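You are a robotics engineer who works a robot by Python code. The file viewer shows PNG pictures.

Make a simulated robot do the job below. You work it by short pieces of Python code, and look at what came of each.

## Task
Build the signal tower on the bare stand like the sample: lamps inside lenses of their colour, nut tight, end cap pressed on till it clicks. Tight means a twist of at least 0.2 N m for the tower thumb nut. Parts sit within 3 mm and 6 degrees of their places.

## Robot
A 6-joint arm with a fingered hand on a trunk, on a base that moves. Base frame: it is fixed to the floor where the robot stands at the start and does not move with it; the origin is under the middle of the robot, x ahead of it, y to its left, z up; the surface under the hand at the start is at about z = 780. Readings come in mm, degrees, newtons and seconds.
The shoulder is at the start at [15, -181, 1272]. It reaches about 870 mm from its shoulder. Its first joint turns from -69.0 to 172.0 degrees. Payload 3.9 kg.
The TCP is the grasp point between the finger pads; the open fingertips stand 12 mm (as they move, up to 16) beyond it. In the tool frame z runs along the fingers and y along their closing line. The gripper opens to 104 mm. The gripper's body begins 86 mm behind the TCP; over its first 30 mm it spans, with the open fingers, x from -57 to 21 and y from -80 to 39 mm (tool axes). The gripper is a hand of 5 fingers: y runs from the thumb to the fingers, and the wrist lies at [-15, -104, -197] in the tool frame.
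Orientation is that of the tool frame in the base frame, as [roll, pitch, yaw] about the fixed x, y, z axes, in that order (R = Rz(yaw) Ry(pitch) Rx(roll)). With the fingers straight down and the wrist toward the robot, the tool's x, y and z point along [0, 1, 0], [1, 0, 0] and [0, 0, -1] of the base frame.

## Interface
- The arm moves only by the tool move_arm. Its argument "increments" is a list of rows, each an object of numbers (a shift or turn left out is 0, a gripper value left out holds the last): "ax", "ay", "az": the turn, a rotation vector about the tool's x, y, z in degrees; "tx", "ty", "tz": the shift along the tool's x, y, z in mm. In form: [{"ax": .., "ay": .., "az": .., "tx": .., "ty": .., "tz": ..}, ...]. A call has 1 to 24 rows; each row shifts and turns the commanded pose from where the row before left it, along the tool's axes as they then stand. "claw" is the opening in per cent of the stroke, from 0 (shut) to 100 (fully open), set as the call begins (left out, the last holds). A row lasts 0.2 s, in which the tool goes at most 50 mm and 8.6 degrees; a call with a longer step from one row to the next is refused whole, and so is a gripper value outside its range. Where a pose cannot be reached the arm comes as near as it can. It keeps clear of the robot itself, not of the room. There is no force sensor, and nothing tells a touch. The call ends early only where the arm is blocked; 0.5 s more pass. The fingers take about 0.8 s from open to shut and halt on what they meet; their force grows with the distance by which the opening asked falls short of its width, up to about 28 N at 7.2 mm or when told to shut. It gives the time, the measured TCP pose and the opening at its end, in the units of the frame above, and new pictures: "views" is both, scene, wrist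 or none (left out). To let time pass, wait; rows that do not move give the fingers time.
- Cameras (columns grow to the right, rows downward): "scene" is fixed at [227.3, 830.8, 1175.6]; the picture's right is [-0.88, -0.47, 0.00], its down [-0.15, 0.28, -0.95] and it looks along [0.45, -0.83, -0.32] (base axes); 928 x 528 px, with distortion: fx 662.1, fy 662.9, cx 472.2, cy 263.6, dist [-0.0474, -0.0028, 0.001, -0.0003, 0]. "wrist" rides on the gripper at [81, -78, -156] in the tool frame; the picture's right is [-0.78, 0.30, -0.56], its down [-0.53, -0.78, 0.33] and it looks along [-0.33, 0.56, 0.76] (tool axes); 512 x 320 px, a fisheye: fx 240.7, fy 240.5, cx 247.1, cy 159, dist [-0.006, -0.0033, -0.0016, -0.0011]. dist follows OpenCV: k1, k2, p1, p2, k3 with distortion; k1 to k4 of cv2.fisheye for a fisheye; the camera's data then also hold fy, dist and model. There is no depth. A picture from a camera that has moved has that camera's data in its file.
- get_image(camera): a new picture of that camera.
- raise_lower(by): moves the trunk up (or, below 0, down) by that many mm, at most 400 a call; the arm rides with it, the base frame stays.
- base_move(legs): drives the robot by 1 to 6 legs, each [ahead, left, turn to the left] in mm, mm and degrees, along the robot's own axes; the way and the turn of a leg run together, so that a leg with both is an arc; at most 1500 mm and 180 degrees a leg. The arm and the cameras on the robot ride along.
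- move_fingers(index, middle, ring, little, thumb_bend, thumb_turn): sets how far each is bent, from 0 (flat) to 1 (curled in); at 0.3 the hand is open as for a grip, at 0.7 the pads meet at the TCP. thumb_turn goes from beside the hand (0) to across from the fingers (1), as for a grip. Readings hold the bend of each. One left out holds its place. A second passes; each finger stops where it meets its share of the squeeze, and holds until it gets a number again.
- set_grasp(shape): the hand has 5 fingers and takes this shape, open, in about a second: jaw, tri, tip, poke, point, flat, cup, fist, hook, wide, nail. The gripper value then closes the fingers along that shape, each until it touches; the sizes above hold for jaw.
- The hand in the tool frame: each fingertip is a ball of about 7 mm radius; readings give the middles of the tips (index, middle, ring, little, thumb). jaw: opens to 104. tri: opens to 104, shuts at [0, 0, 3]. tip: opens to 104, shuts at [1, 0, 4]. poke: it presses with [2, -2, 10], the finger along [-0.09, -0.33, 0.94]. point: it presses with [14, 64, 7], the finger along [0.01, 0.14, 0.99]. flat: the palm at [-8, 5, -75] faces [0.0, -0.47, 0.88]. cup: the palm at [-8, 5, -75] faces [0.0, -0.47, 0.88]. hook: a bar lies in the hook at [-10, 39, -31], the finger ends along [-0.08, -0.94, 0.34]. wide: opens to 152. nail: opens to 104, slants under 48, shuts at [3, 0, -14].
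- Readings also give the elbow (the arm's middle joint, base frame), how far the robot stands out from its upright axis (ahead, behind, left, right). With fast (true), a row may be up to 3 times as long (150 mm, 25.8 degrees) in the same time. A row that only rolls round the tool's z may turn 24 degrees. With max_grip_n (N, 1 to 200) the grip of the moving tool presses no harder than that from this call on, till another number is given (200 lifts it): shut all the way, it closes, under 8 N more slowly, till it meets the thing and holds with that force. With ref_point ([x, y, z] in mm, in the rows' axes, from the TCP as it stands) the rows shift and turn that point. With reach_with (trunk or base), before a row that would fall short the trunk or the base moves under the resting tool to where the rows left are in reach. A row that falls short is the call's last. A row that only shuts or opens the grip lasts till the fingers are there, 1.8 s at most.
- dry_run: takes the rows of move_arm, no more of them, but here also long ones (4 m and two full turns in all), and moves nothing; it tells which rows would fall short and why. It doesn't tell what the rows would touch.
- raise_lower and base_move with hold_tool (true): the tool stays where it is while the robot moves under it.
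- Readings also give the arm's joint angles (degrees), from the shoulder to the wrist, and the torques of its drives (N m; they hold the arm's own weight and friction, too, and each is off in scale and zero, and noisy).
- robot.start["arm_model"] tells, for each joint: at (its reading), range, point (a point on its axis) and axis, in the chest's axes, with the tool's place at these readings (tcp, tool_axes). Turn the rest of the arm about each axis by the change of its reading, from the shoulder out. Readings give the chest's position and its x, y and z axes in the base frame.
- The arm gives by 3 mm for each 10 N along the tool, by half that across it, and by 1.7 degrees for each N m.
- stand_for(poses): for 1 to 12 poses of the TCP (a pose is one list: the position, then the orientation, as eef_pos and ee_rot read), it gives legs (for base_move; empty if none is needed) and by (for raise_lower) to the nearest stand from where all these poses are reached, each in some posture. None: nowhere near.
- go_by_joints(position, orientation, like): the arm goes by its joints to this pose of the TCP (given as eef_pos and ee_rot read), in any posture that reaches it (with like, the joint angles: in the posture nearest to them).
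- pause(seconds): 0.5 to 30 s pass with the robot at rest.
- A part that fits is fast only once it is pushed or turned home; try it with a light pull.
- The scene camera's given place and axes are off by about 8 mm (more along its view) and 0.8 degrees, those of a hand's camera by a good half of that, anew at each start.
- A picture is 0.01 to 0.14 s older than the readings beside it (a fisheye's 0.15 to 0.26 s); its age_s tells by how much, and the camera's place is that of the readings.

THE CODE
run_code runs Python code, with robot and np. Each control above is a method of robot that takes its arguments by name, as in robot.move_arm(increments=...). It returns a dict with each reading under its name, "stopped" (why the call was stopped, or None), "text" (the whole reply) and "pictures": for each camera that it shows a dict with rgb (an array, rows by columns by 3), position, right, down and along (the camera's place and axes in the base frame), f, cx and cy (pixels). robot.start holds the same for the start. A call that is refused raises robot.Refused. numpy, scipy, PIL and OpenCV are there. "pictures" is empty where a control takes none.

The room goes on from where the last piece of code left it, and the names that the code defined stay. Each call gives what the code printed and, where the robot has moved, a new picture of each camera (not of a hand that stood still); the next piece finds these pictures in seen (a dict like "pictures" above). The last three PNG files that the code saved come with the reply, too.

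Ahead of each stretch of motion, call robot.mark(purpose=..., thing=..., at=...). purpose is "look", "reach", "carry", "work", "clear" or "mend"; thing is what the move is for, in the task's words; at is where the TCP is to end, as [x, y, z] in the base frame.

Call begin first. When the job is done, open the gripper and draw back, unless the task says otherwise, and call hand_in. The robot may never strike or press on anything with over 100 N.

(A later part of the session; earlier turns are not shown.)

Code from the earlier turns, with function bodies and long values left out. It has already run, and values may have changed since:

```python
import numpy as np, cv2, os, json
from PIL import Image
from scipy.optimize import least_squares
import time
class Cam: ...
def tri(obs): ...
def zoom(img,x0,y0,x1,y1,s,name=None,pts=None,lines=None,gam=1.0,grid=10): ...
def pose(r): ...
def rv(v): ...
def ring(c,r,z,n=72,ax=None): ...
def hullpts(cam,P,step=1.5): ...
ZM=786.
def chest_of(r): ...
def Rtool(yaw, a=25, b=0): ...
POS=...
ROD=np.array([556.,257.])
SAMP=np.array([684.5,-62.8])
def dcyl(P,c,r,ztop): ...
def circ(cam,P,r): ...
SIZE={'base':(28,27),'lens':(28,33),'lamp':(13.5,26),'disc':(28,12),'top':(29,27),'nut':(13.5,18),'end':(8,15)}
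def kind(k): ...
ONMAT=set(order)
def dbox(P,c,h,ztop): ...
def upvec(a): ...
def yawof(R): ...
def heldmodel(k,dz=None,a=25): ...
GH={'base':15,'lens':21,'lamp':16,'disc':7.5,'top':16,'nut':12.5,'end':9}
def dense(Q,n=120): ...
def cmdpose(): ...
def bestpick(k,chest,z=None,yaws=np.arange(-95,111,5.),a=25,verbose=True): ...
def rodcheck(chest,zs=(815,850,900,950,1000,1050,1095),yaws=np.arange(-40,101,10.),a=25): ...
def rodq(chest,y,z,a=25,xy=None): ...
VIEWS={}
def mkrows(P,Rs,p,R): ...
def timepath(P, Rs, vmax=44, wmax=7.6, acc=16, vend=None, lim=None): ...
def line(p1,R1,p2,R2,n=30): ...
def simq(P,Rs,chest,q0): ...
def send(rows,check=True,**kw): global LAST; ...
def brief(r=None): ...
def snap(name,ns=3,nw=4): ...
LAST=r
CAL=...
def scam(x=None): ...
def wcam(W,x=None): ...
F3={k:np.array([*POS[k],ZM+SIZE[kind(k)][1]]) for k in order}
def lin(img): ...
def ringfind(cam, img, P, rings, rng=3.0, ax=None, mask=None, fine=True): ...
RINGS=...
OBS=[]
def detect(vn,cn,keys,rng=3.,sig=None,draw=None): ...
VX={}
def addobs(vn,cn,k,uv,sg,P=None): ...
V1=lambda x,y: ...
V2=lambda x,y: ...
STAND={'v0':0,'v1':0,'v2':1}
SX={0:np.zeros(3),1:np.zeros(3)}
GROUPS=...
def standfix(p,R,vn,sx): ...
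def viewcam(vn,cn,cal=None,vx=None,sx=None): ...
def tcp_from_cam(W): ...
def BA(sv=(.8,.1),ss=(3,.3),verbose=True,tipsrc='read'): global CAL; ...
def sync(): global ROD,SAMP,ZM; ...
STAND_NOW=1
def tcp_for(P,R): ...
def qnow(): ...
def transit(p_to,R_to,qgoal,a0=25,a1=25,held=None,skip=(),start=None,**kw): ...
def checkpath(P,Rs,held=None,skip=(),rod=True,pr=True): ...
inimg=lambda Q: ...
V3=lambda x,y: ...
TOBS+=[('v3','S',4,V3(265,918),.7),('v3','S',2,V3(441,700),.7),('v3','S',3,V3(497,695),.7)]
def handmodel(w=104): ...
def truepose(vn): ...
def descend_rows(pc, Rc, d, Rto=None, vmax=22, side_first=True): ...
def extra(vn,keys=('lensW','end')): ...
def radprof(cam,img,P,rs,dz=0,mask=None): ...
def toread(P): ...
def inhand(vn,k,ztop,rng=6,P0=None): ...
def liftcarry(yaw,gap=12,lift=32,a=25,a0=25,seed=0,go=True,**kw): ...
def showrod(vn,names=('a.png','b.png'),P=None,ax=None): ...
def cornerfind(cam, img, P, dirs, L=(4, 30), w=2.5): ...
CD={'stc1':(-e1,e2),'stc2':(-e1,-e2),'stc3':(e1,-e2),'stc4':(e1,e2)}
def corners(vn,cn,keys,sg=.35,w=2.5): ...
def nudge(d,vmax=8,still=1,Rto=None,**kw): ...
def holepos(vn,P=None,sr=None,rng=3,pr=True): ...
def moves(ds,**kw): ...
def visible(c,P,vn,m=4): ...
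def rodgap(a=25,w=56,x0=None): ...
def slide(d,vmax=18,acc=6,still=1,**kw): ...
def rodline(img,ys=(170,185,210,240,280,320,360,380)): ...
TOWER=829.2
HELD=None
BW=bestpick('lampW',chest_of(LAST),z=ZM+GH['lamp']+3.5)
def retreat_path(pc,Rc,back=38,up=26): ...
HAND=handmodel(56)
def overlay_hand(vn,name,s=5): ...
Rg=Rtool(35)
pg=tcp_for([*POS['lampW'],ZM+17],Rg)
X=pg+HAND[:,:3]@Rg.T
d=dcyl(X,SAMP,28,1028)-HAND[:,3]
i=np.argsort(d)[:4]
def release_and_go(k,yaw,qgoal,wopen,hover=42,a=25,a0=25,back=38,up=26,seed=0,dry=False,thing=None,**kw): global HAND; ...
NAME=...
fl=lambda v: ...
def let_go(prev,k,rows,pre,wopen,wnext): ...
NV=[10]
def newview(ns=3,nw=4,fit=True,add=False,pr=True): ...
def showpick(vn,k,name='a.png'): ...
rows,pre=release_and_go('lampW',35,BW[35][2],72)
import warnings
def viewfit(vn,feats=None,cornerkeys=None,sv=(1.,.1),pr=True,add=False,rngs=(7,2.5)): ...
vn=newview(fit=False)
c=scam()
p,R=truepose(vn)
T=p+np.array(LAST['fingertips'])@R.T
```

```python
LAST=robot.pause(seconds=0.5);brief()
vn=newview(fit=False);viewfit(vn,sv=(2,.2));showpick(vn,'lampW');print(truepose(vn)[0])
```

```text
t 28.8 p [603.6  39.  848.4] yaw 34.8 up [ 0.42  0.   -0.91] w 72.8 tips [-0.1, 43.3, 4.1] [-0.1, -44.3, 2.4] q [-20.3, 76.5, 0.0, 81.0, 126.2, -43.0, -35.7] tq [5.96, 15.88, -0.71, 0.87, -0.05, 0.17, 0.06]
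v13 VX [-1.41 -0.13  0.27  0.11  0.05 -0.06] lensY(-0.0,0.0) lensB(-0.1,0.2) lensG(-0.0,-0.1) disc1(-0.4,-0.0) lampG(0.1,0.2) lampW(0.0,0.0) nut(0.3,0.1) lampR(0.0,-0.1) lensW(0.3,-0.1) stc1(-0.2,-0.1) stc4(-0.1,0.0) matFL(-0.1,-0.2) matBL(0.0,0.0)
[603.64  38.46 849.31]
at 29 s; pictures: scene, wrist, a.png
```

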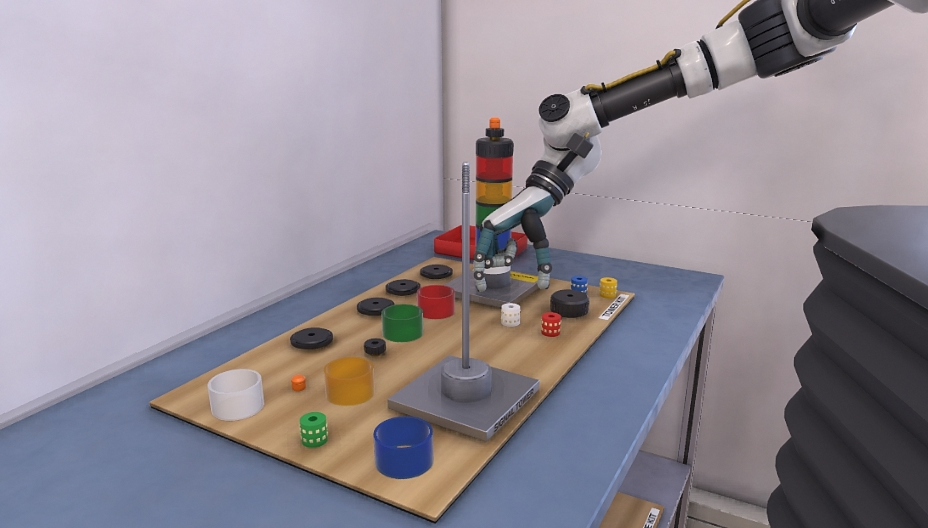

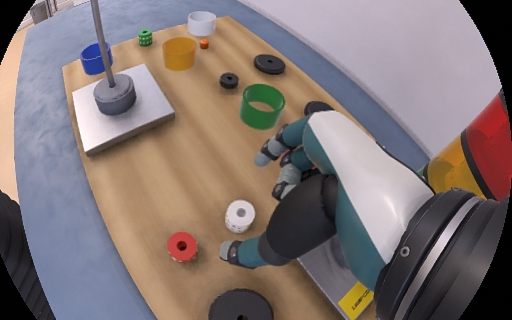

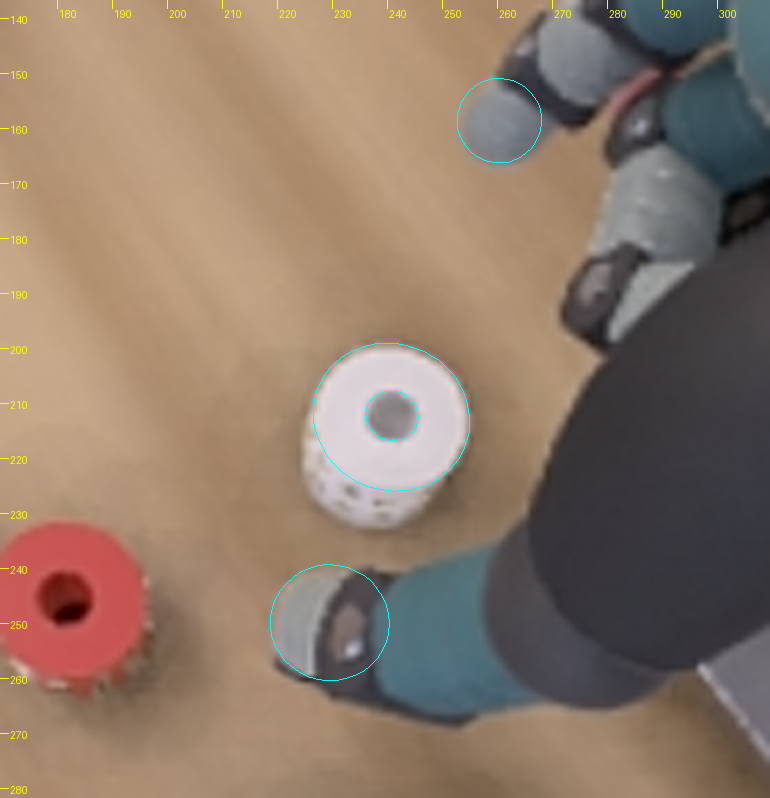

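```python
G=np.array([.4,-1.2,3.7]);GH['lamp']=16
def grasp(vn,k,wopen,force,dzx=0.,close=True,measure=True):
    global HAND,HELD
    pt,Rt=truepose(vn);c=viewcam(vn,'W')
    P=F3[k].copy()
    if measure:
        uv,sc=ringfind(c,VIEWS[vn]['W']['fl'],F3[k],RINGS[kind(k)],3,mask=lambda Q:handfree(vn,Q));P=c.atz(uv,F3[k][2]);print('seen-fit',P-F3[k])
    want=tcp_for([*P[:2],ZM+GH[kind(k)]+dzx],Rt);d=want-pt;print('down',d)
    HAND=handmodel(wopen);pc,Rc=cmdpose();Pp,Rs=descend_rows(pc,Rc,d,vmax=18);checkpath(Pp,Rs,skip=(k,))
    send(mkrows(Pp,Rs,pc,Rc)+[{}],claw=wopen/1.04)
    if close: send([{}],check=False,claw=0,max_grip_n=force)
    brief();return want
def handfree(vn,Q):
    c=viewcam(vn,'W');p,R=truepose(vn);S_=p+HAND[:,:3]@R.T;rr=HAND[:,3];k=np.linalg.norm(S_-c.pos,axis=1)>65;S_=S_[k]-c.pos;rr=rr[k]
    d=c.ray(Q);t=d@S_.T;dist=np.sqrt(np.maximum((S_**2).sum(1)[None]-t**2,0));return (dist-rr>.5).all(1)&inimg(Q)
def took(k,h):
    global HELD,HAND
    HAND=handmodel(2*SIZE[kind(k)][0]-4);ONMAT.discard(k);HELD={'k':k,'top':G+upvec(ATILT)*8,'h':h};vn=newview(2,4)
    c=viewcam(vn,'W');p,R=truepose(vn);P0=np.array([*(p+R@G)[:2],F3[k][2]])
    uv,sc=ringfind(c,VIEWS[vn]['W']['fl'],P0,RINGS[kind(k)],6,mask=lambda Q:handfree(vn,Q));P=c.atz(uv,F3[k][2])
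    HELD['top']=R.T@(P-p);HELD['uv']=uv;HELD['vn']=vn;print('held',HELD,'moved by',P-F3[k],'pinch over mat',(p+R@G)[2]-ZM)
    r=SIZE[kind(k)][0];T=p+np.array(LAST['fingertips'])@R.T
    zoom(VIEWS[vn]['W']['fl'],195,140,305,260,7,'a.png',lines=[c.proj(ring(P,4.5,0)),c.proj(ring(P,r,0)),c.proj(ring(P,r,-h)),circ(c,T[0],7),circ(c,T[4],8)],gam=.8)
    return vn
ATILT=25
viewfit('v13',add=True,pr=False,sv=(2,.2))
want=grasp('v13','lampW',44,8);vn=took('lampW',26);print(want,truepose(vn)[0])
```

```text
seen-fit [-0. -0.  0.]
down [  1.78   0.74 -42.74]
rows 4 ikerr 0.0 {'arm': 31, 'hand': 9, 'own': 246, 'sv': 35, 'jm': 40, 'L': 36, 'turn': 0} max dq [4. 4. 0. 2. 6. 3. 1.]
t 32.3 p [604.   39.4 808.4] yaw 34.8 up [ 0.42  0.   -0.91] w 25.2 tips [0.7, 16.8, 4.4] [0.5, -19.0, 2.4] q [-11.3, 65.1, 0.0, 75.3, 112.7, -49.5, -34.9] tq [5.62, 15.89, -0.88, 2.48, -0.03, 0.2, 0.05]
v14 VX [-2.6  -0.52  1.06  0.03  0.01  0.02] lensY(0.3,-0.0) lensB(0.1,0.1) lensG(0.1,-0.1) disc2(-0.2,-0.0) disc1(-0.3,-0.1) lampG(0.1,0.1) disc3(-0.2,-0.2) nut(0.4,0.1) lampR(-0.0,0.1) stc1(-0.1,-0.3) stc4(-0.1,0.0) matFL(0.1,-0.2)
held {'k': 'lampW', 'top': array([ 3.01, -0.25, -3.24]), 'h': 26, 'uv': array([248.13, 196.27]), 'vn': 'v14'} moved by [0.44 0.25 0.  ] pinch over mat 18.600498361398195
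[605.41  39.2  806.58] [604.76  39.41 809.18]
at 32 s; pictures: scene, wrist, a.png
```

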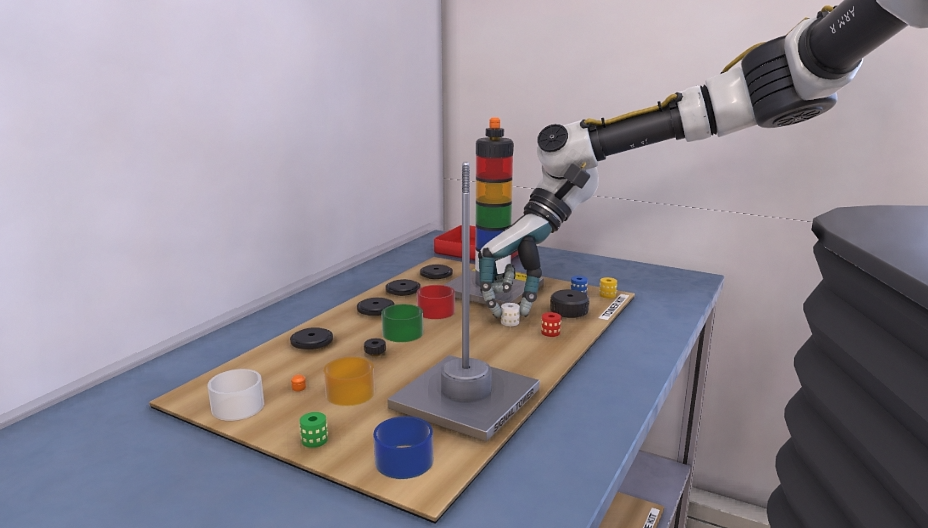

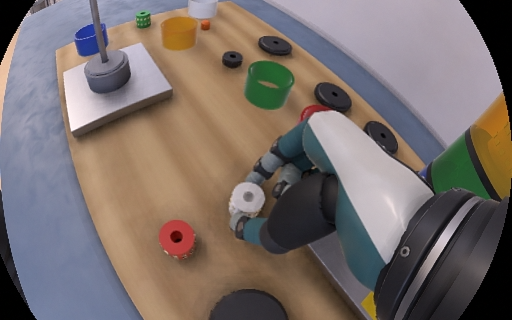

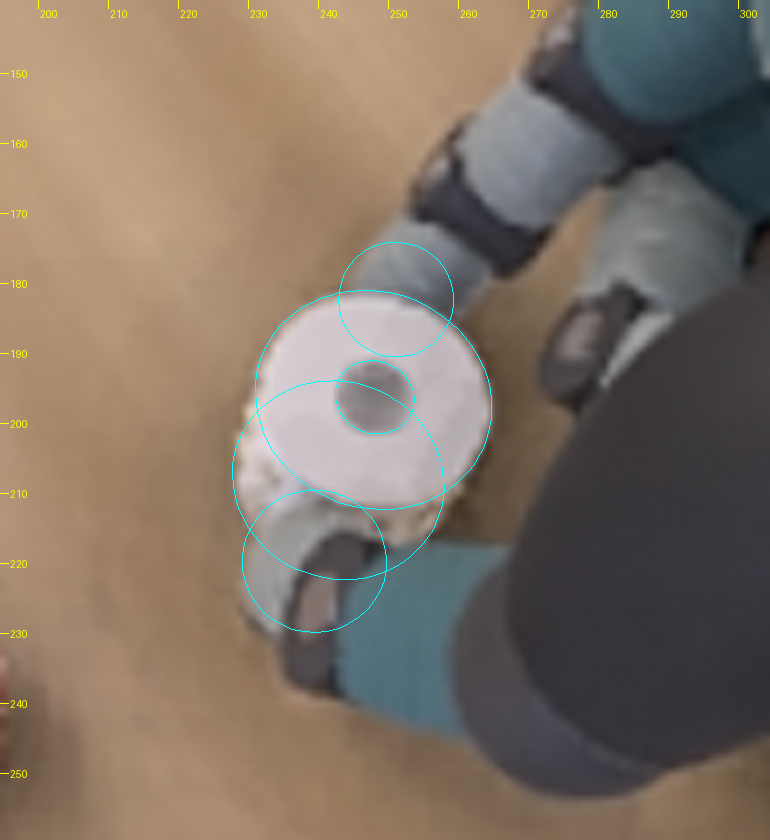

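```python
CORR=np.array([557.45,257.65,980.62])-truepose('v9')[0];print(CORR)
def liftcarry(yaw,gap=9,lift=32,a=25,a0=25,seed=0,qgoal=None,**kw):
    k=HELD['k'];chest=chest_of(LAST);pc,Rc=cmdpose();Rr=Rtool(yaw,a)
    topw=F3['rodtop']+[0,0,gap+HELD['h']];p_to=topw-Rr@HELD['top']+CORR
    hm=heldmodel(k,dz=HELD['h']-(HELD['top']-G)@upvec(a),a=a)
    P1,R1=line(pc,Rc,pc+[0,0,lift],Rc,12)
    P2,R2=transit(p_to,Rr,rodq(chest,yaw,p_to[2],a) if qgoal is None else qgoal,a0,a,held=hm,start=(P1[-1],Rc),seed=seed,**kw)
    Pd=np.vstack([P1,P2[1:]]);Rd=np.concatenate([R1,R2[1:]]);lim=np.r_[np.full(len(P1),22.),np.full(len(P2)-1,99.)]
    P,Rs=timepath(Pd,Rd,lim=lim,acc=13);Q=checkpath(P,Rs,hm);checkpath(P[3:-2],Rs[3:-2],hm);print(np.c_[P,yawof(Rs)][::2].round().tolist())
    rows=mkrows(P,Rs,pc,Rc)+[{}]*3;return rows,p_to
def carry(rows,zend):
    t=robot.dry_run(increments=rows[:24])['text'];assert t.startswith('every row'),t
    robot.mark(purpose='carry',thing=NAME[HELD['k']],at=fl([*ROD,zend]));send(rows,check=False);brief()
def holepos(vn,sr=None,rng=2.,pr=True,mask=None):
    # wrist: top rings; scene: whole outline (top and bottom rings + hole)
    k=kind(HELD['k']);p,R=truepose(vn);P=p+R@HELD['top'];r=HR[k];h=HELD['h']
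    c=viewcam(vn,'W');uvw,sc=ringfind(c,VIEWS[vn]['W']['fl'],P,RINGS[k],4,mask=lambda Q:handfree(vn,Q));P=c.atz(uvw,P[2])
    cS=scam();uvs,sc=outlinefind(cS,VIEWS[vn]['S']['fl'],P,PROF[k],rng,vn)
    Q,e=tri([(cS,uvs),(c,uvw)])
    if pr:print(vn,'hole-rod',Q-F3['rodtop'],'gap %.1f'%(Q[2]-F3['rodtop'][2]-h),'res',e,'wrist only',P-F3['rodtop'],'uv',uvs,uvw,'tool',R.T@(Q-p))
    return Q
HR={'lamp':13,'lens':28,'disc':28,'top':28,'base':28,'nut':13.3,'end':7.7}
PROF={'lamp':[(12.8,0),(12.8,-26)],'lens':[(28,0),(28,-33)],'disc':[(22.5,0),(28,-3.7),(28,-8),(22.5,-11.7)],'top':[(24,0),(28,-4),(28,-22),(23,-26.5)],'nut':[(13.3,0),(13.3,-11),(7.2,-17)],'end':[(5,0),(7.7,-3),(7.7,-15)]}
def outlinefind(cam,img,P,prof,rng,vn):
    X=np.vstack([ring(P,r,dz) for r,dz in prof]);q,n=hullpts(cam,X,.7)
    p,R=truepose(vn);S_=p+HAND[:,:3]@R.T-cam.pos;d=cam.ray(q);t=d@S_.T;dist=np.sqrt(np.maximum((S_**2).sum(1)[None]-t**2,0))-HAND[:,3]
    k=~((dist<1.5)&(t<np.linalg.norm(P-cam.pos)+3)).any(1);q,n=q[k],n[k]
    def sc(D):
        xy=q[None]+D[:,None];f=lambda xy:cv2.remap(img,xy[...,0].astype(np.float32),xy[...,1].astype(np.float32),cv2.INTER_CUBIC)
        return (np.linalg.norm(f(xy+n*.6)-f(xy-n*.6),axis=2)**.6).mean(1)
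    c=np.zeros(2)
    for w,st in ((rng,.25),(.3,.05)):
        g=np.arange(-w,w+1e-6,st);D=np.stack(np.meshgrid(g,g),-1).reshape(-1,2)+c;s_=sc(D);c=D[s_.argmax()]
    return cam.proj(P)+c,s_.max()
def showrod(vn,P=None,ax=None,names=('a.png','b.png')):
    v=VIEWS[vn];p,R=truepose(vn);P=p+R@HELD['top'] if P is None else P;k=kind(HELD['k'])
    rl=np.array([[*F3['rodtop'][:2],z] for z in np.linspace(801,F3['rodtop'][2],20)]);ims=[]
    for cn in 'SW':
        c=viewcam(vn,cn);u=c.proj(P);L=[c.proj(ring(P,4.5,0,ax=ax))]+[c.proj(ring(P,r,dz,ax=ax)) for r,dz in PROF[k]]+[(c.proj(rl),(255,0,255)),(c.proj(ring(F3['rodtop'],4,0)),(255,0,255))]
        w=HR[k]+18
        if cn=='S': ims.append(zoom(v[cn]['fl'],u[0]-w,u[1]-22,u[0]+w,u[1]+58,9,lines=L,gam=.8))
        else: ims.append(zoom(v[cn]['fl'],u[0]-w*1.2,u[1]-50,u[0]+w*1.2,u[1]+70,6,lines=L,gam=.8))
    im=Image.new('RGB',(ims[0].width+ims[1].width,max(i.height for i in ims)));im.paste(ims[0],(0,0));im.paste(ims[1],(ims[0].width,0));im.save(names[0])
rows,p_to=liftcarry(68)
carry(rows,TOWER+22);print(p_to)
vn=newview(4,4);Q=holepos(vn);showrod(vn,Q)
```

```text
[-0.65 -1.94  0.27]
transit {'arm': 31, 'hand': 6, 'own': 246, 'sv': 28, 'jm': 25, 'L': 352, 'turn': 33} 4821
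rows 12 ikerr 0.2 {'arm': 31, 'hand': 6, 'own': 246, 'sv': 28, 'jm': 25, 'L': 371, 'turn': 33} max dq [8. 5. 0. 6. 6. 8. 4.]
rows 7 ikerr 0.2 {'arm': 37, 'hand': 16, 'own': 259, 'sv': 28, 'jm': 31, 'L': 250, 'turn': 23} max dq [8. 5. 0. 4. 4. 8. 4.]
[[604.0, 38.0, 818.0, 35.0], [597.0, 63.0, 850.0, 38.0], [593.0, 124.0, 905.0, 47.0], [594.0, 167.0, 979.0, 55.0], [583.0, 206.0, 1055.0, 62.0], [562.0, 246.0, 1088.0, 67.0]]
t 36.0 p [ 557.5  257.2 1087.1] yaw 68.1 up [ 0.42  0.   -0.91] w 23.5 tips [-0.4, 16.9, 3.4] [0.2, -18.7, 3.5] q [24.8, 59.8, 0.0, 112.0, 100.5, -89.8, 0.3] tq [10.1, 11.49, -0.89, 3.12, -0.18, 0.65, 0.11]
[ 556.81  255.21 1086.39]
v15 VX [-0.29  0.33 -0.12  0.04  0.03 -0.01] nut(0.2,0.1) stc1(0.1,-0.2) stc3(-0.2,-0.2) stc4(0.1,-0.0) matFL(-0.2,0.4)
v15 hole-rod [ 2.99 -1.34 37.62] gap 11.6 res [array([-0.21, -0.08]), array([-0.24,  0.15])] wrist only [ 3.67 -0.26 35.38] uv [463.53 123.62] [248.83 196.52] tool [ 3.64 -1.5  -5.42]
at 36 s; pictures: scene, wrist, a.png
```

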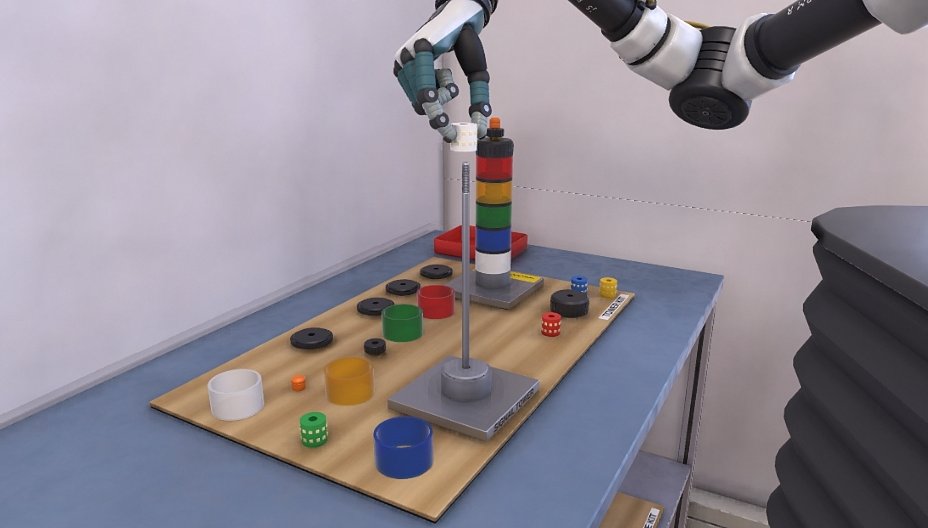

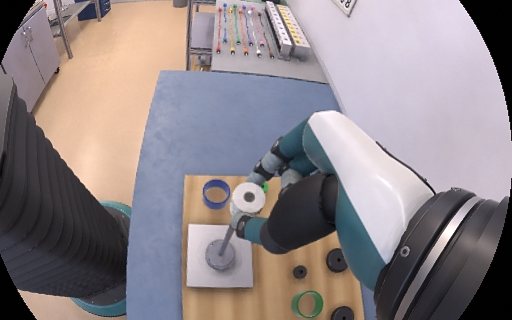

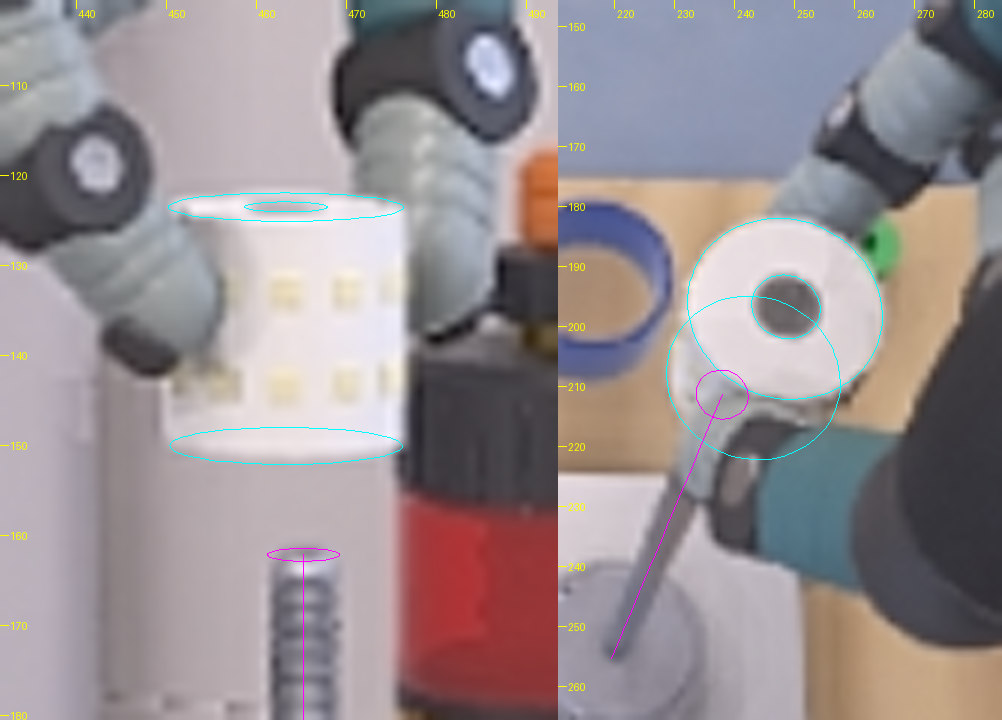

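```python
HOBS=[('v5','W','base',(247.87,196.43),.3),('v6','W','base',(248.22,196.49),.3),('v6','S','base',(468.27,121.06),.25),('v7','W','base',(248.21,196.5),.3),('v7','S','base',(464.29,132.1),.25),
      ('v14','W','lampW',(248.13,196.27),.4),('v15','W','lampW',(248.83,196.52),.3),('v15','S','lampW',(463.53,123.62),.25)]
HPICK={'base':'v5','lampW':'v14'};HV={'base':np.array([4.5,-2,-6.]),'lampW':np.array([3.3,-1,-4.])}
HROD=[('v9','base',.4),('v10','base',.4)]   # views in which the part is on the rod
HZ=[('v10','base')]
STALE={'v1','v3','v6','v9','v10'}
OBS[:]=[o for o in OBS if o[2]!='h6'];F3.pop('h6',None)
_on=set(ONMAT);_H=HELD
ONMAT|={'lampW'};HELD={'k':'base','top':HV['base'],'h':27.7};HAND=handmodel(52);TOWER=800
for v_ in('v7','v10'):viewfit(v_,add=True,pr=False)
ONMAT.discard('lampW');HELD=_H;HAND=handmodel(23);TOWER=829.2
for v_ in('v14','v15'):viewfit(v_,add=True,pr=False)
from scipy.sparse import lil_matrix
def BA(sv=(1.,.08),ss=(3,.3),verbose=False):
    global CAL
    fs=sorted({o[2] for o in OBS});vs=sorted({o[0] for o in OBS if o[1]=='W'}|{o[0] for o in TOBS}|{o[0] for o in HOBS},key=lambda v:int(v[1:]));sts=sorted(set(STAND.values())-{0});hs=sorted({o[2] for o in HOBS})
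    def un(x):
        cal={'S':x[:6],'W':x[6:12]};i=12;vx={v:x[i+6*j:i+6*j+6] for j,v in enumerate(vs)};i+=6*len(vs)
        sx={s:x[i+3*j:i+3*j+3] for j,s in enumerate(sts)};sx[0]=np.zeros(3);i+=3*len(sts)
        hv={h:x[i+3*j:i+3*j+3] for j,h in enumerate(hs)};i+=3*len(hs)
        return cal,vx,sx,hv,dict(zip(fs,x[i:].reshape(-1,3)))
    by={}
    for o in OBS: by.setdefault(('v0','S') if o[1]=='S' else o[:2],[]).append(o)
    nom={v:Cam(VIEWS[v]['W']) for v in vs};ntcp={v:tcp_from_cam(VIEWS[v]['W']) for v in vs}
    import copy
    def res(x,lab=None):
        cal,vx,sx,hv,F=un(x);r=[cal['S'][:3]/6,cal['S'][3:]/.6,cal['W'][:3]/3.5,cal['W'][3:]/.35];cS=scam(cal['S']);Mw=rv(cal['W'][3:]);cams={};tp={}
        for v in vs:
            f=2 if v in STALE else 1;r+=[vx[v][:3]/sv[0]/f,vx[v][3:]/sv[1]/f];n=nom[v];s_=sx[STAND[v]]
            b=np.array([*VIEWS[v]['r']['robot x, y, heading'][:2],0]);Ms=rv([0,0,s_[2]]);M=rv(vx[v][3:]);g=lambda p:Ms@(p-b)+b+[s_[0],s_[1],0]
            c=copy.copy(n);c.pos=g(n.pos+n.R@cal['W'][:3])+vx[v][:3];c.R=M@Ms@n.R@Mw;cams[v]=c
            tp[v]=(M@(g(ntcp[v][0])-n.pos)+n.pos+vx[v][:3],M@Ms@ntcp[v][1])
        for s_ in sts:r+=[sx[s_][:2]/ss[0],sx[s_][2:]/ss[1]]
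        for (vn,cn),os_ in by.items():
            c=cS if cn=='S' else cams[vn];e=c.proj(np.array([F[o[2]] for o in os_]))-np.array([o[3] for o in os_])
            r.append((e/np.array([o[4] for o in os_])[:,None]).ravel())
            if lab is not None: lab+=[(o[:3],ee) for o,ee in zip(os_,e)]
        for vn,cn,f,uv,sg in TOBS+HOBS:
            t=hv[f] if isinstance(f,str) else np.array(VIEWS[vn]['r']['fingertips'][f]);e=(cS if cn=='S' else cams[vn]).proj(tp[vn][0]+tp[vn][1]@t)-uv;r.append(e/sg)
            if lab is not None: lab.append(((vn,cn,f),e))
        for h,vn in HPICK.items(): r.append([((tp[vn][0]+tp[vn][1]@hv[h])[2]-F[h][2])/.3])
        for vn,h,sg in HROD: r.append(((tp[vn][0]+tp[vn][1]@hv[h])[:2]-F['rodtop'][:2])/sg)
        for g in GROUPS:
            z=np.array([F[k][2] for k in g if k in F]);r.append((z-z.mean())/.15)
        r.append((F['rodtop'][:2]-F['rodfoot'][:2])/.2)
        r.append([(F['lampW'][2]-F['matFR'][2]-26)/1.,(F['end'][2]-F['matFR'][2]-15)/1.])
        return np.concatenate(r)
    x0=np.r_[CAL['S'],CAL['W'],np.concatenate([VX.get(v,np.zeros(6)) for v in vs]),np.concatenate([SX[s_] for s_ in sts]),np.concatenate([HV[h] for h in hs]),np.concatenate([F3[k] for k in fs])]
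    so=least_squares(res,x0,loss='soft_l1',x_scale='jac',max_nfev=25);cal,vx,sx,hv,F=un(so.x)
    CAL=cal;VX.update(vx);SX.update(sx);F3.update(F);HV.update(hv);lab=[];res(so.x,lab)
    cov=np.linalg.inv(so.jac.T@so.jac);sd=un(np.sqrt(np.diag(cov)))
    print('cost',round(so.cost,1),'n',len(so.fun),len(so.x),'CAL',CAL,'sd',sd[0],'SX',SX,'HV',HV)
    print('outliers',[(l,e.round(1).tolist()) for l,e in lab if np.abs(e).max()>.7])
    if verbose:
        for v in vs:print(v,VX[v],'true-read',truepose(v)[0]-pose(VIEWS[v]['r'])[0])
        for k in fs:print(k,F3[k],sd[4][k])
t=time.time();BA(verbose=True);print(time.time()-t);sync()
p,R=truepose('v15');print(p+R@HV['lampW']-F3['rodtop']);HELD['top']=HV['lampW'];Q=holepos('v15');holepos
```

```text
cost 34.5 n 432 180 CAL {'S': array([ 9.12, -2.72, -5.26, -0.17,  0.13,  0.34]), 'W': array([-0.98,  3.65, -2.33,  0.1 , -0.28,  0.07])} sd {'S': array([2.95, 2.45, 1.08, 0.05, 0.07, 0.16]), 'W': array([0.46, 0.47, 0.68, 0.07, 0.09, 0.11])} SX {0: array([0., 0., 0.]), 1: array([ 0.52,  1.69, -0.11])} HV {'base': array([ 4.37, -1.96, -6.  ]), 'lampW': array([ 3.14, -0.79, -4.  ])}
outliers [(('v1', 'W', 'sampend'), [-0.4, -0.8]), (('v0', 'S', 0), [-1.0, -0.3]), (('v0', 'W', 4), [-1.7, -0.6]), (('v0', 'W', 0), [0.9, 0.4]), (('v0', 'W', 2), [0.2, 1.3]), (('v2', 'W', 4), [1.1, 0.1]), (('v3', 'S', 4), [-0.3, 1.3])]
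v0 [-0.14 -0.07 -0.31  0.02 -0.03 -0.01] true-read [0.45 0.26 0.86]
v1 [-0.23 -0.07 -1.18 -0.03  0.22  0.32] true-read [ 0.03 -0.67 -0.32]
v2 [ 0.89  0.11 -0.06 -0.02  0.02  0.05] true-read [ 0.44  1.49 -1.06]
v3 [ 1.61 -0.01  0.27  0.01 -0.02 -0.01] true-read [ 0.76 -1.33 -1.26]
v5 [ 0.23  0.3  -0.61  0.05 -0.   -0.05] true-read [0.9  0.08 0.33]
v6 [-0.09 -0.46  0.32  0.05  0.02  0.03] true-read [ 0.75  0.98 -1.15]
v7 [-0.08  0.24 -0.08  0.01  0.04 -0.02] true-read [ 1.07  1.73 -1.07]
v9 [ 0.24 -0.98  0.13  0.02 -0.08  0.03] true-read [-0.27  1.08  0.86]
v10 [-0.48 -1.23  1.02 -0.01  0.06  0.01] true-read [0.18 0.59 0.77]
v13 [-0.    0.35 -0.04  0.01  0.03 -0.02] true-read [-0.85 -0.23  0.56]
v14 [-1.1  -0.08  0.35  0.   -0.01  0.07] true-read [-0.02  0.5   0.08]
v15 [-0.25 -0.13  0.81  0.04 -0.03 -0.01] true-read [ 1.04 -0.47  0.37]
base [814.54 316.47 815.37] [1.85 1.79 0.83]
disc1 [806.35 226.75 799.56] [1.7  1.66 0.81]
disc2 [798.55  94.73 799.52] [1.49 1.52 0.81]
disc3 [807.92   9.18 799.56] [1.43 1.5  0.82]
disc4 [800.98 -81.22 799.58] [1.38 1.42 0.82]
end [735.71 328.23 802.48] [1.84 1.73 0.99]
lampB [ 557.14 -115.99  813.3 ] [1.14 1.13 0.75]
lampG [648.99 400.8  813.24] [1.92 1.73 0.74]
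lampR [539.12  43.82 813.27] [1.27 1.26 0.75]
lampW [602.3   40.34 813.3 ] [1.29 1.28 0.75]
lampY [ 513.77 -131.94  813.27] [1.13 1.11 0.75]
lensB [550.74 385.   820.36] [1.86 1.69 0.74]
lensG [716.19 144.56 820.42] [1.5  1.48 0.74]
lensR [716.43  57.15 820.42] [1.43 1.45 0.74]
lensW [766.09 393.22 820.46] [1.96 1.82 0.74]
lensY [677.19 308.35 820.42] [1.76 1.67 0.74]
matBL [861.91 435.76 787.54] [2.13 2.03 0.91]
matBR [ 857.74 -163.58  787.54] [1.73 1.56 0.91]
matFL [482.29 438.81 787.55] [2.01 1.85 0.91]
matFR [ 477.81 -161.45  787.54] [1.2  1.18 0.9 ]
nut [711.5  213.48 804.12] [1.59 1.54 0.78]
rodfoot [554.47 257.44 801.77] [1.61 1.53 0.79]
rodtop [ 554.4   257.39 1054.89] [1.6  1.53 0.71]
sampend [ 682.46  -61.55 1061.25] [1.51 1.75 1.02]
stc1 [613.49 193.46 801.74] [1.52 1.46 0.78]
stc2 [617.55 317.88 801.73] [2.   1.97 0.79]
stc3 [495.08 321.37 801.72] [1.75 1.61 0.79]
stc4 [490.4  198.28 801.7 ] [1.5  1.43 0.78]
top [543.33 -38.18 814.28] [1.2  1.18 0.82]
9.658392429351807
[ 2.76 -0.97 37.53]
v15 hole-rod [ 2.9  -1.28 38.07] gap 12.1 res [array([-0.06, -0.02]), array([-0.07,  0.04])] wrist only [ 3.08 -1.01 37.53] uv [463.51 123.08] [248.84 196.54] tool [ 3.14 -1.02 -4.59]
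at 36 s; pictures: none, as the robot has not moved
```

```python
def est(vn,pr=True):
    p,R=truepose(vn);Q=holepos(vn,pr=pr);c=viewcam(vn,'W');Pw=c.atz(c.proj(Q),(p+R@HELD['top'])[2]);return (Q+Pw)/2
def ralign(off,dz,still=3):
    cm=nudge([-off[0],-off[1],dz],still=still);vn=newview(4,4);Q=est(vn);o=Q-F3['rodtop'];print('OFFSET',o[:2],'gap %.1f'%(o[2]-HELD['h']),'cmd-true',cm-truepose(vn)[0]);showrod(vn,Q);return vn,o
vn,o=ralign([2.85,-1.1],-9.3)
```

```text
v16 VX [-0.52  0.22  0.24  0.02  0.03  0.06] nut(-0.0,0.1) stc1(-0.2,0.1) stc3(0.1,0.0) stc4(0.1,-0.1) matFL(0.4,-0.1)
v16 hole-rod [-0.26 -1.15 28.37] gap 2.4 res [array([-0.32, -0.12]), array([-0.36,  0.22])] wrist only [ 0.24 -0.57 27.45] uv [466.52 133.41] [248.79 196.54] tool [ 3.5  -1.45 -4.84]
OFFSET [-0.16 -0.95] gap 1.9 cmd-true [-1.86 -0.91 -0.07]
at 37 s; pictures: scene, wrist, a.png
```

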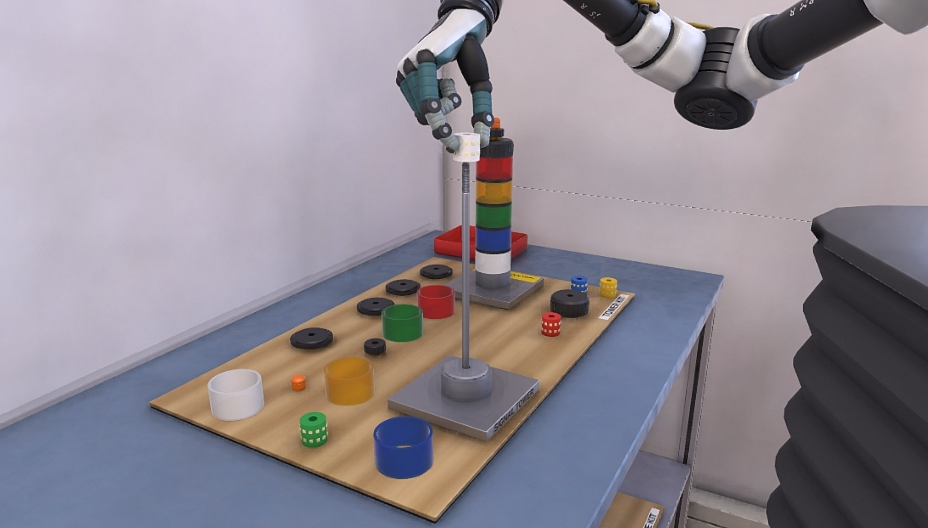

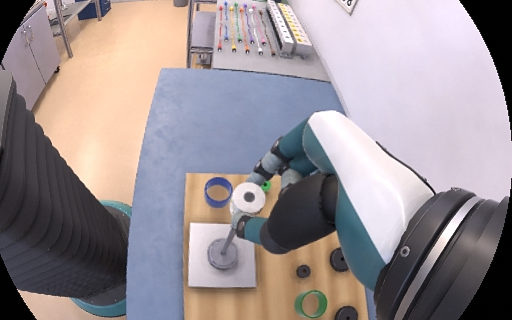

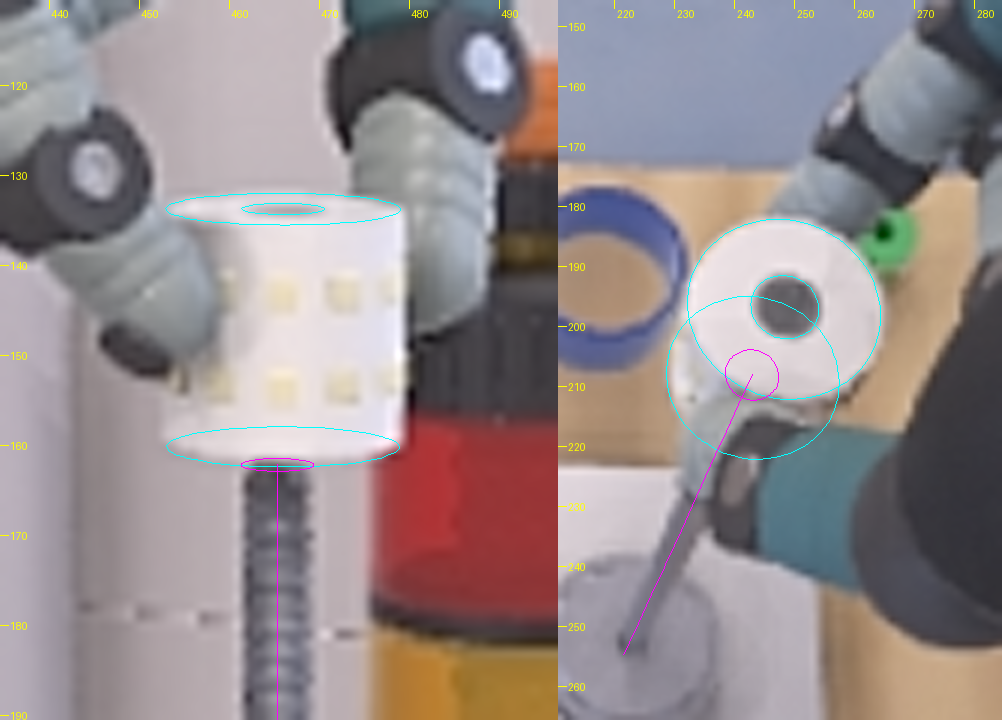

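```python
def insert(cx,cy,gap,depth=6):
    z0=truepose('v%d'%NV[0])[0][2]
    cm=moves([[cx,cy,-gap*.25],[0,0,-gap*.75],[0,0,-depth*.3],[0,0,-depth*.35],[0,0,-depth*.35],[0,0,0],[0,0,0]]);vn=newview(4,4);Q=est(vn);o=Q-F3['rodtop']
    print('OFFSET',o[:2],'gap %.1f'%(o[2]-HELD['h']),'hand sank %.1f'%(z0-truepose(vn)[0][2]),'cmd-true',cm-truepose(vn)[0]);brief();showrod(vn,Q);return vn,o,cm
vn,o,cm=insert(.45,1.1,2)
```

```text
v17 VX [-0.86 -0.4  -0.27 -0.02  0.08 -0.05] nut(0.1,-0.2) stc1(0.2,0.1) stc3(0.0,-0.1) stc4(-0.0,0.1) matFL(-0.2,0.4)
v17 hole-rod [-0.6  -0.35 20.12] gap -5.9 res [array([-0.3 , -0.12]), array([-0.35,  0.21])] wrist only [-0.2   0.04 19.63] uv [466.41 141.97] [248.79 196.53] tool [ 3.3  -1.23 -4.46]
OFFSET [-0.54 -0.24] gap -6.1 hand sank 7.8 cmd-true [-0.87 -0.42 -0.15]
t 38.6 p [ 553.6  256.5 1068.5] yaw 68.1 up [ 0.42  0.   -0.91] w 23.5 tips [-0.4, 16.9, 3.4] [0.2, -18.7, 3.5] q [21.7, 60.0, 0.0, 112.5, 99.7, -87.5, -1.2] tq [10.32, 11.0, -0.93, 2.9, -0.16, 0.54, 0.02]
at 39 s; pictures: scene, wrist, a.png
```

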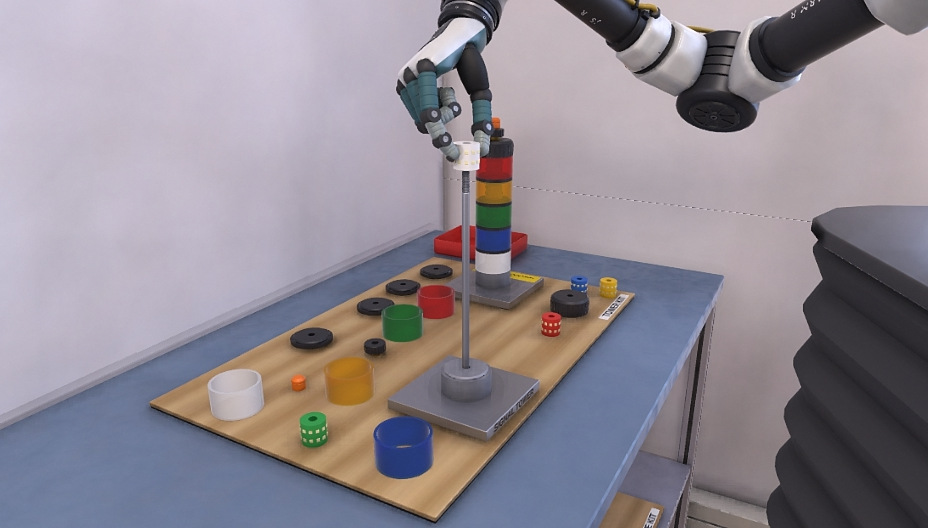

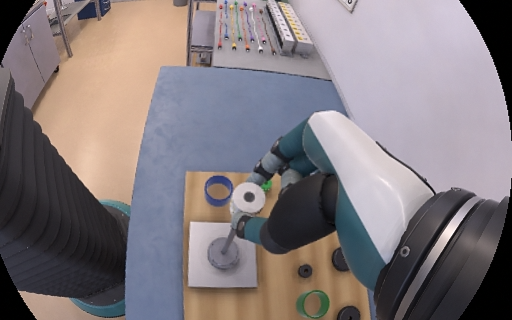

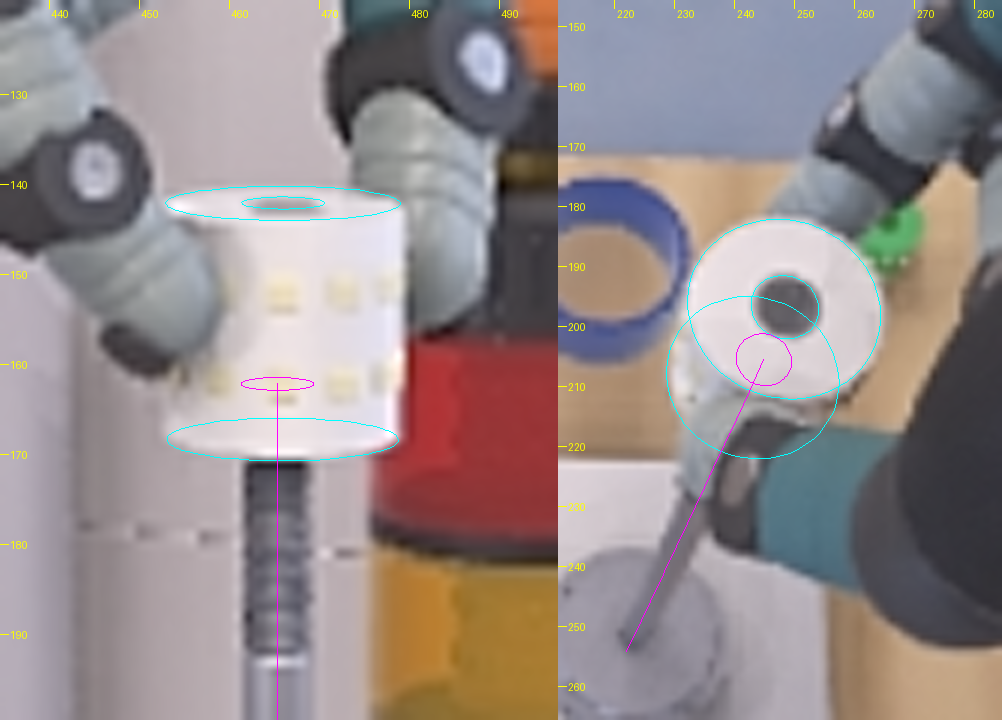

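```python
TOWER=F3['rodfoot'][2]+F3['base'][2]-F3['matFR'][2];print(TOWER,ZM)
def down(vn,o,zbot,extra=.3,lat=None):
    dz=zbot-(F3['rodtop'][2]+o[2]-HELD['h'])-extra;lat=-o[:2]*.8 if lat is None else lat
    cm=slide([lat[0],lat[1],dz],vmax=24,acc=5,still=3);vn=newview(4,4);p,R=truepose(vn);P=p+R@HELD['top'];brief()
    print('top of part by hand',P-[*F3['rodtop'][:2],0],'should be',zbot+HELD['h'],'cmd-true',cm-p,'rod',rodline(VIEWS[vn]['S']['fl'],(170,185,210)))
    showrod(vn,np.array([*F3['rodtop'][:2],zbot+HELD['h']]));return vn
vn=down(vn,o,TOWER)
```

```text
829.6040099002241 787.2973393066989
rows 13 ikerr 0.2 {'arm': 48, 'hand': 39, 'own': 162, 'sv': 48, 'jm': 28, 'L': 212, 'turn': 0} max dq [2. 3. 0. 2. 2. 1. 3.]
v18 VX [-0.94  0.35 -0.41  0.01  0.03  0.04] lensB(-0.1,-0.0) lensW(0.1,0.0) stc1(0.2,0.2) stc3(0.2,-0.0) stc4(-0.0,-0.2) matFL(-0.1,-0.1) matBL(-0.0,0.1)
t 42.0 p [554.2 257.9 850. ] yaw 68.2 up [ 0.42  0.   -0.91] w 24.3 tips [1.3, 17.0, 4.5] [-0.6, -19.4, 2.3] q [9.1, 38.6, 0.0, 95.8, 78.3, -82.8, -25.8] tq [8.96, 9.6, -1.1, 5.64, 0.3, 0.23, 0.02]
top of part by hand [ -1.18   1.2  855.48] should be 855.6040099002241 cmd-true [ 0.42 -1.34 -0.63] rod [np.float64(-0.05), np.float64(-0.25), np.float64(-0.1)]
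at 42 s; pictures: scene, wrist, a.png
```

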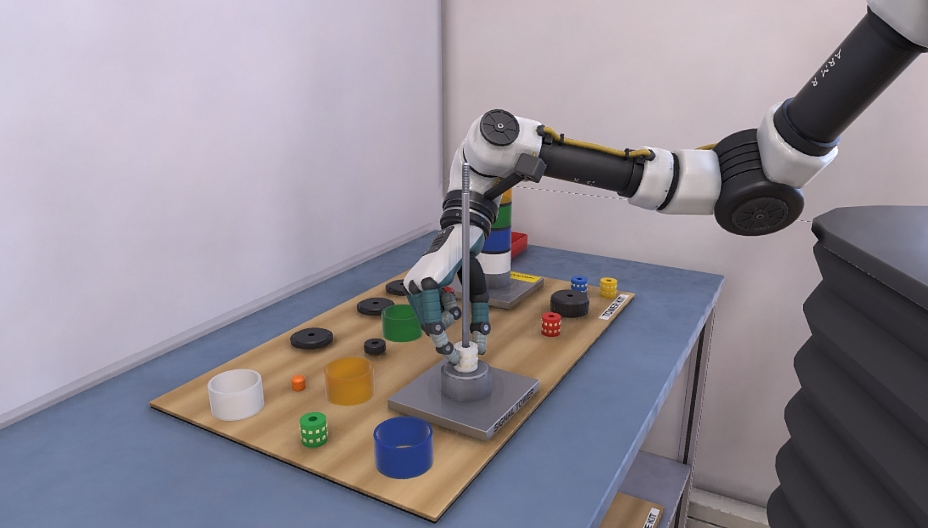

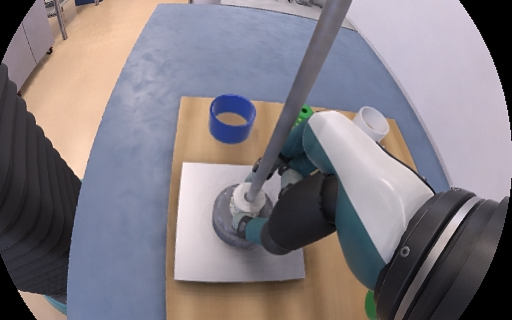

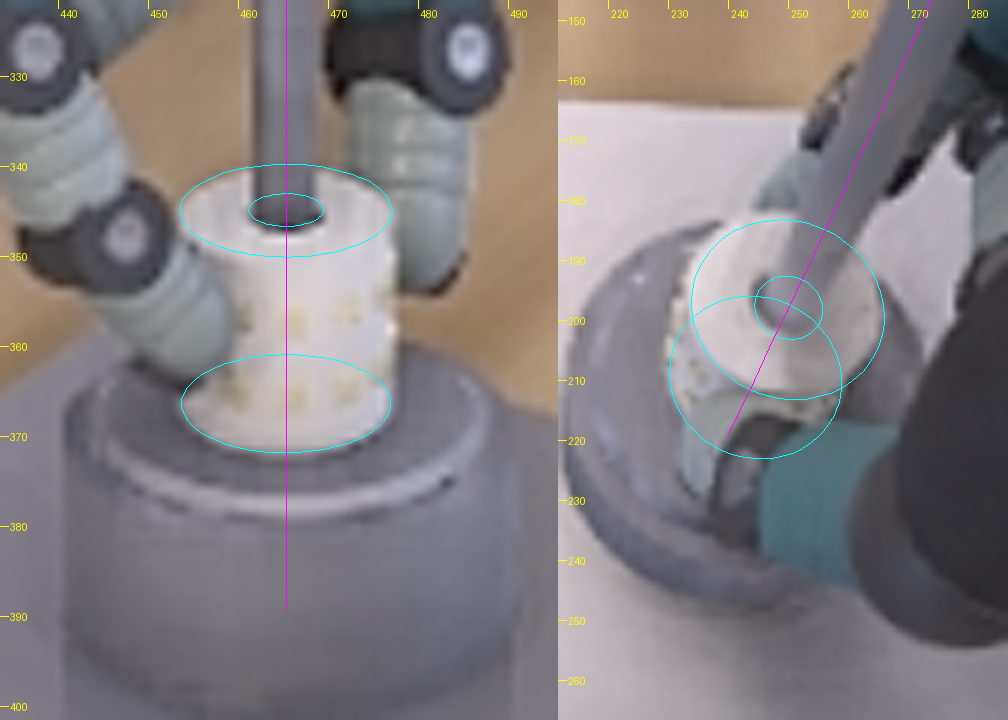

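```python
CORR=np.array([-.9,-.6,0.]);HELD=None;LAMPTOP=TOWER+26
def envdist(X,skip=(),rod=True):
    d=np.minimum(dcyl(X,SAMP,28,1028),dcyl(X,SAMP,14,1062))
    if rod: d=np.minimum(np.minimum(d,dcyl(X,ROD,13.5,LAMPTOP)),np.minimum(dcyl(X,ROD,4,1056),dcyl(X,ROD,28,TOWER)))
    d=np.minimum(d,np.minimum(dbox(X,ROD,64,801.5),dbox(X,SAMP,64,801.5)))
    d=np.minimum(d,np.where(X[...,0]>300,X[...,2]-ZM,999));d=np.minimum(d,np.minimum(965-X[...,0],X[...,1]+345))
    for k in ONMAT:
        if k not in skip: r,h=SIZE[kind(k)];d=np.minimum(d,dcyl(X,POS[k],r,ZM+h))
    return d
SAMP=F3['sampend'][:2].copy()
GH['lens']=21;HAND=handmodel(74)
BL=bestpick('lensW',chest_of(LAST),yaws=np.arange(-50,1,5.))
rows,pre=release_and_go('lensW',-25,BL[-25][2],50,back=36,up=22,tries=12);print(len(rows))
```

```text
-50.0 [ 40.  -3.   0.  40. -43. -56. 106.] {'arm': 93, 'hand': 15, 'own': 80, 'sv': 62, 'jm': 19, 'tall': 135}
-45.0 [ 38.  -2.   0.  44. -40. -54.  99.] {'arm': 92, 'hand': 15, 'own': 77, 'sv': 66, 'jm': 20, 'tall': 131}
-40.0 [ 37.  -2.   0.  47. -36. -52.  92.] {'arm': 93, 'hand': 15, 'own': 75, 'sv': 69, 'jm': 21, 'tall': 124}
-35.0 [ 36.  -1.   0.  49. -31. -50.  85.] {'arm': 86, 'hand': 15, 'own': 75, 'sv': 70, 'jm': 22, 'tall': 118}
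-30.0 [ 35.   0.   0.  52. -26. -49.  77.] {'arm': 78, 'hand': 15, 'own': 77, 'sv': 72, 'jm': 23, 'tall': 113}
-25.0 [ 35.   1.   0.  53. -21. -48.  70.] {'arm': 69, 'hand': 15, 'own': 79, 'sv': 74, 'jm': 24, 'tall': 109}
-20.0 [ 34.   3.   0.  55. -15. -47.  62.] {'arm': 60, 'hand': 15, 'own': 82, 'sv': 75, 'jm': 26, 'tall': 106}
-15.0 [ 34.   4.   0.  55.  -8. -46.  54.] {'arm': 50, 'hand': 15, 'own': 86, 'sv': 77, 'jm': 27, 'tall': 106}
-10.0 [ 35.   5.   0.  56.  -2. -46.  46.] {'arm': 39, 'hand': 15, 'own': 91, 'sv': 79, 'jm': 28, 'tall': 106}
-5.0 [ 35.   6.   0.  56.   5. -47.  38.] {'arm': 28, 'hand': 15, 'own': 96, 'sv': 78, 'jm': 29, 'tall': 108}
0.0 [ 36.   8.   0.  55.  11. -47.  30.] {'arm': 17, 'hand': 15, 'own': 103, 'sv': 76, 'jm': 31, 'tall': 111}
transit {'arm': 37, 'hand': 23, 'own': 74, 'sv': 73, 'jm': 25, 'L': 341, 'turn': 93} 9553
rows 17 ikerr 0.0 {'arm': 37, 'hand': 11, 'own': 74, 'sv': 74, 'jm': 25, 'L': 369, 'turn': 93} max dq [ 3.  5.  0.  8. 10.  6. 10.]
rows 14 ikerr 0.1 {'arm': 37, 'hand': 23, 'own': 74, 'sv': 77, 'jm': 25, 'L': 302, 'turn': 84} max dq [ 2.  5.  0.  8. 10.  6. 10.]
[[562.0, 254.0, 856.0, 68.0], [593.0, 251.0, 879.0, 66.0], [618.0, 290.0, 914.0, 52.0], [638.0, 326.0, 948.0, 37.0], [657.0, 356.0, 969.0, 23.0], [683.0, 379.0, 964.0, 8.0], [720.0, 391.0, 929.0, -6.0], [752.0, 392.0, 878.0, -19.0], [766.0, 391.0, 853.0, -25.0]]
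18
at 42 s; pictures: scene, wrist
```

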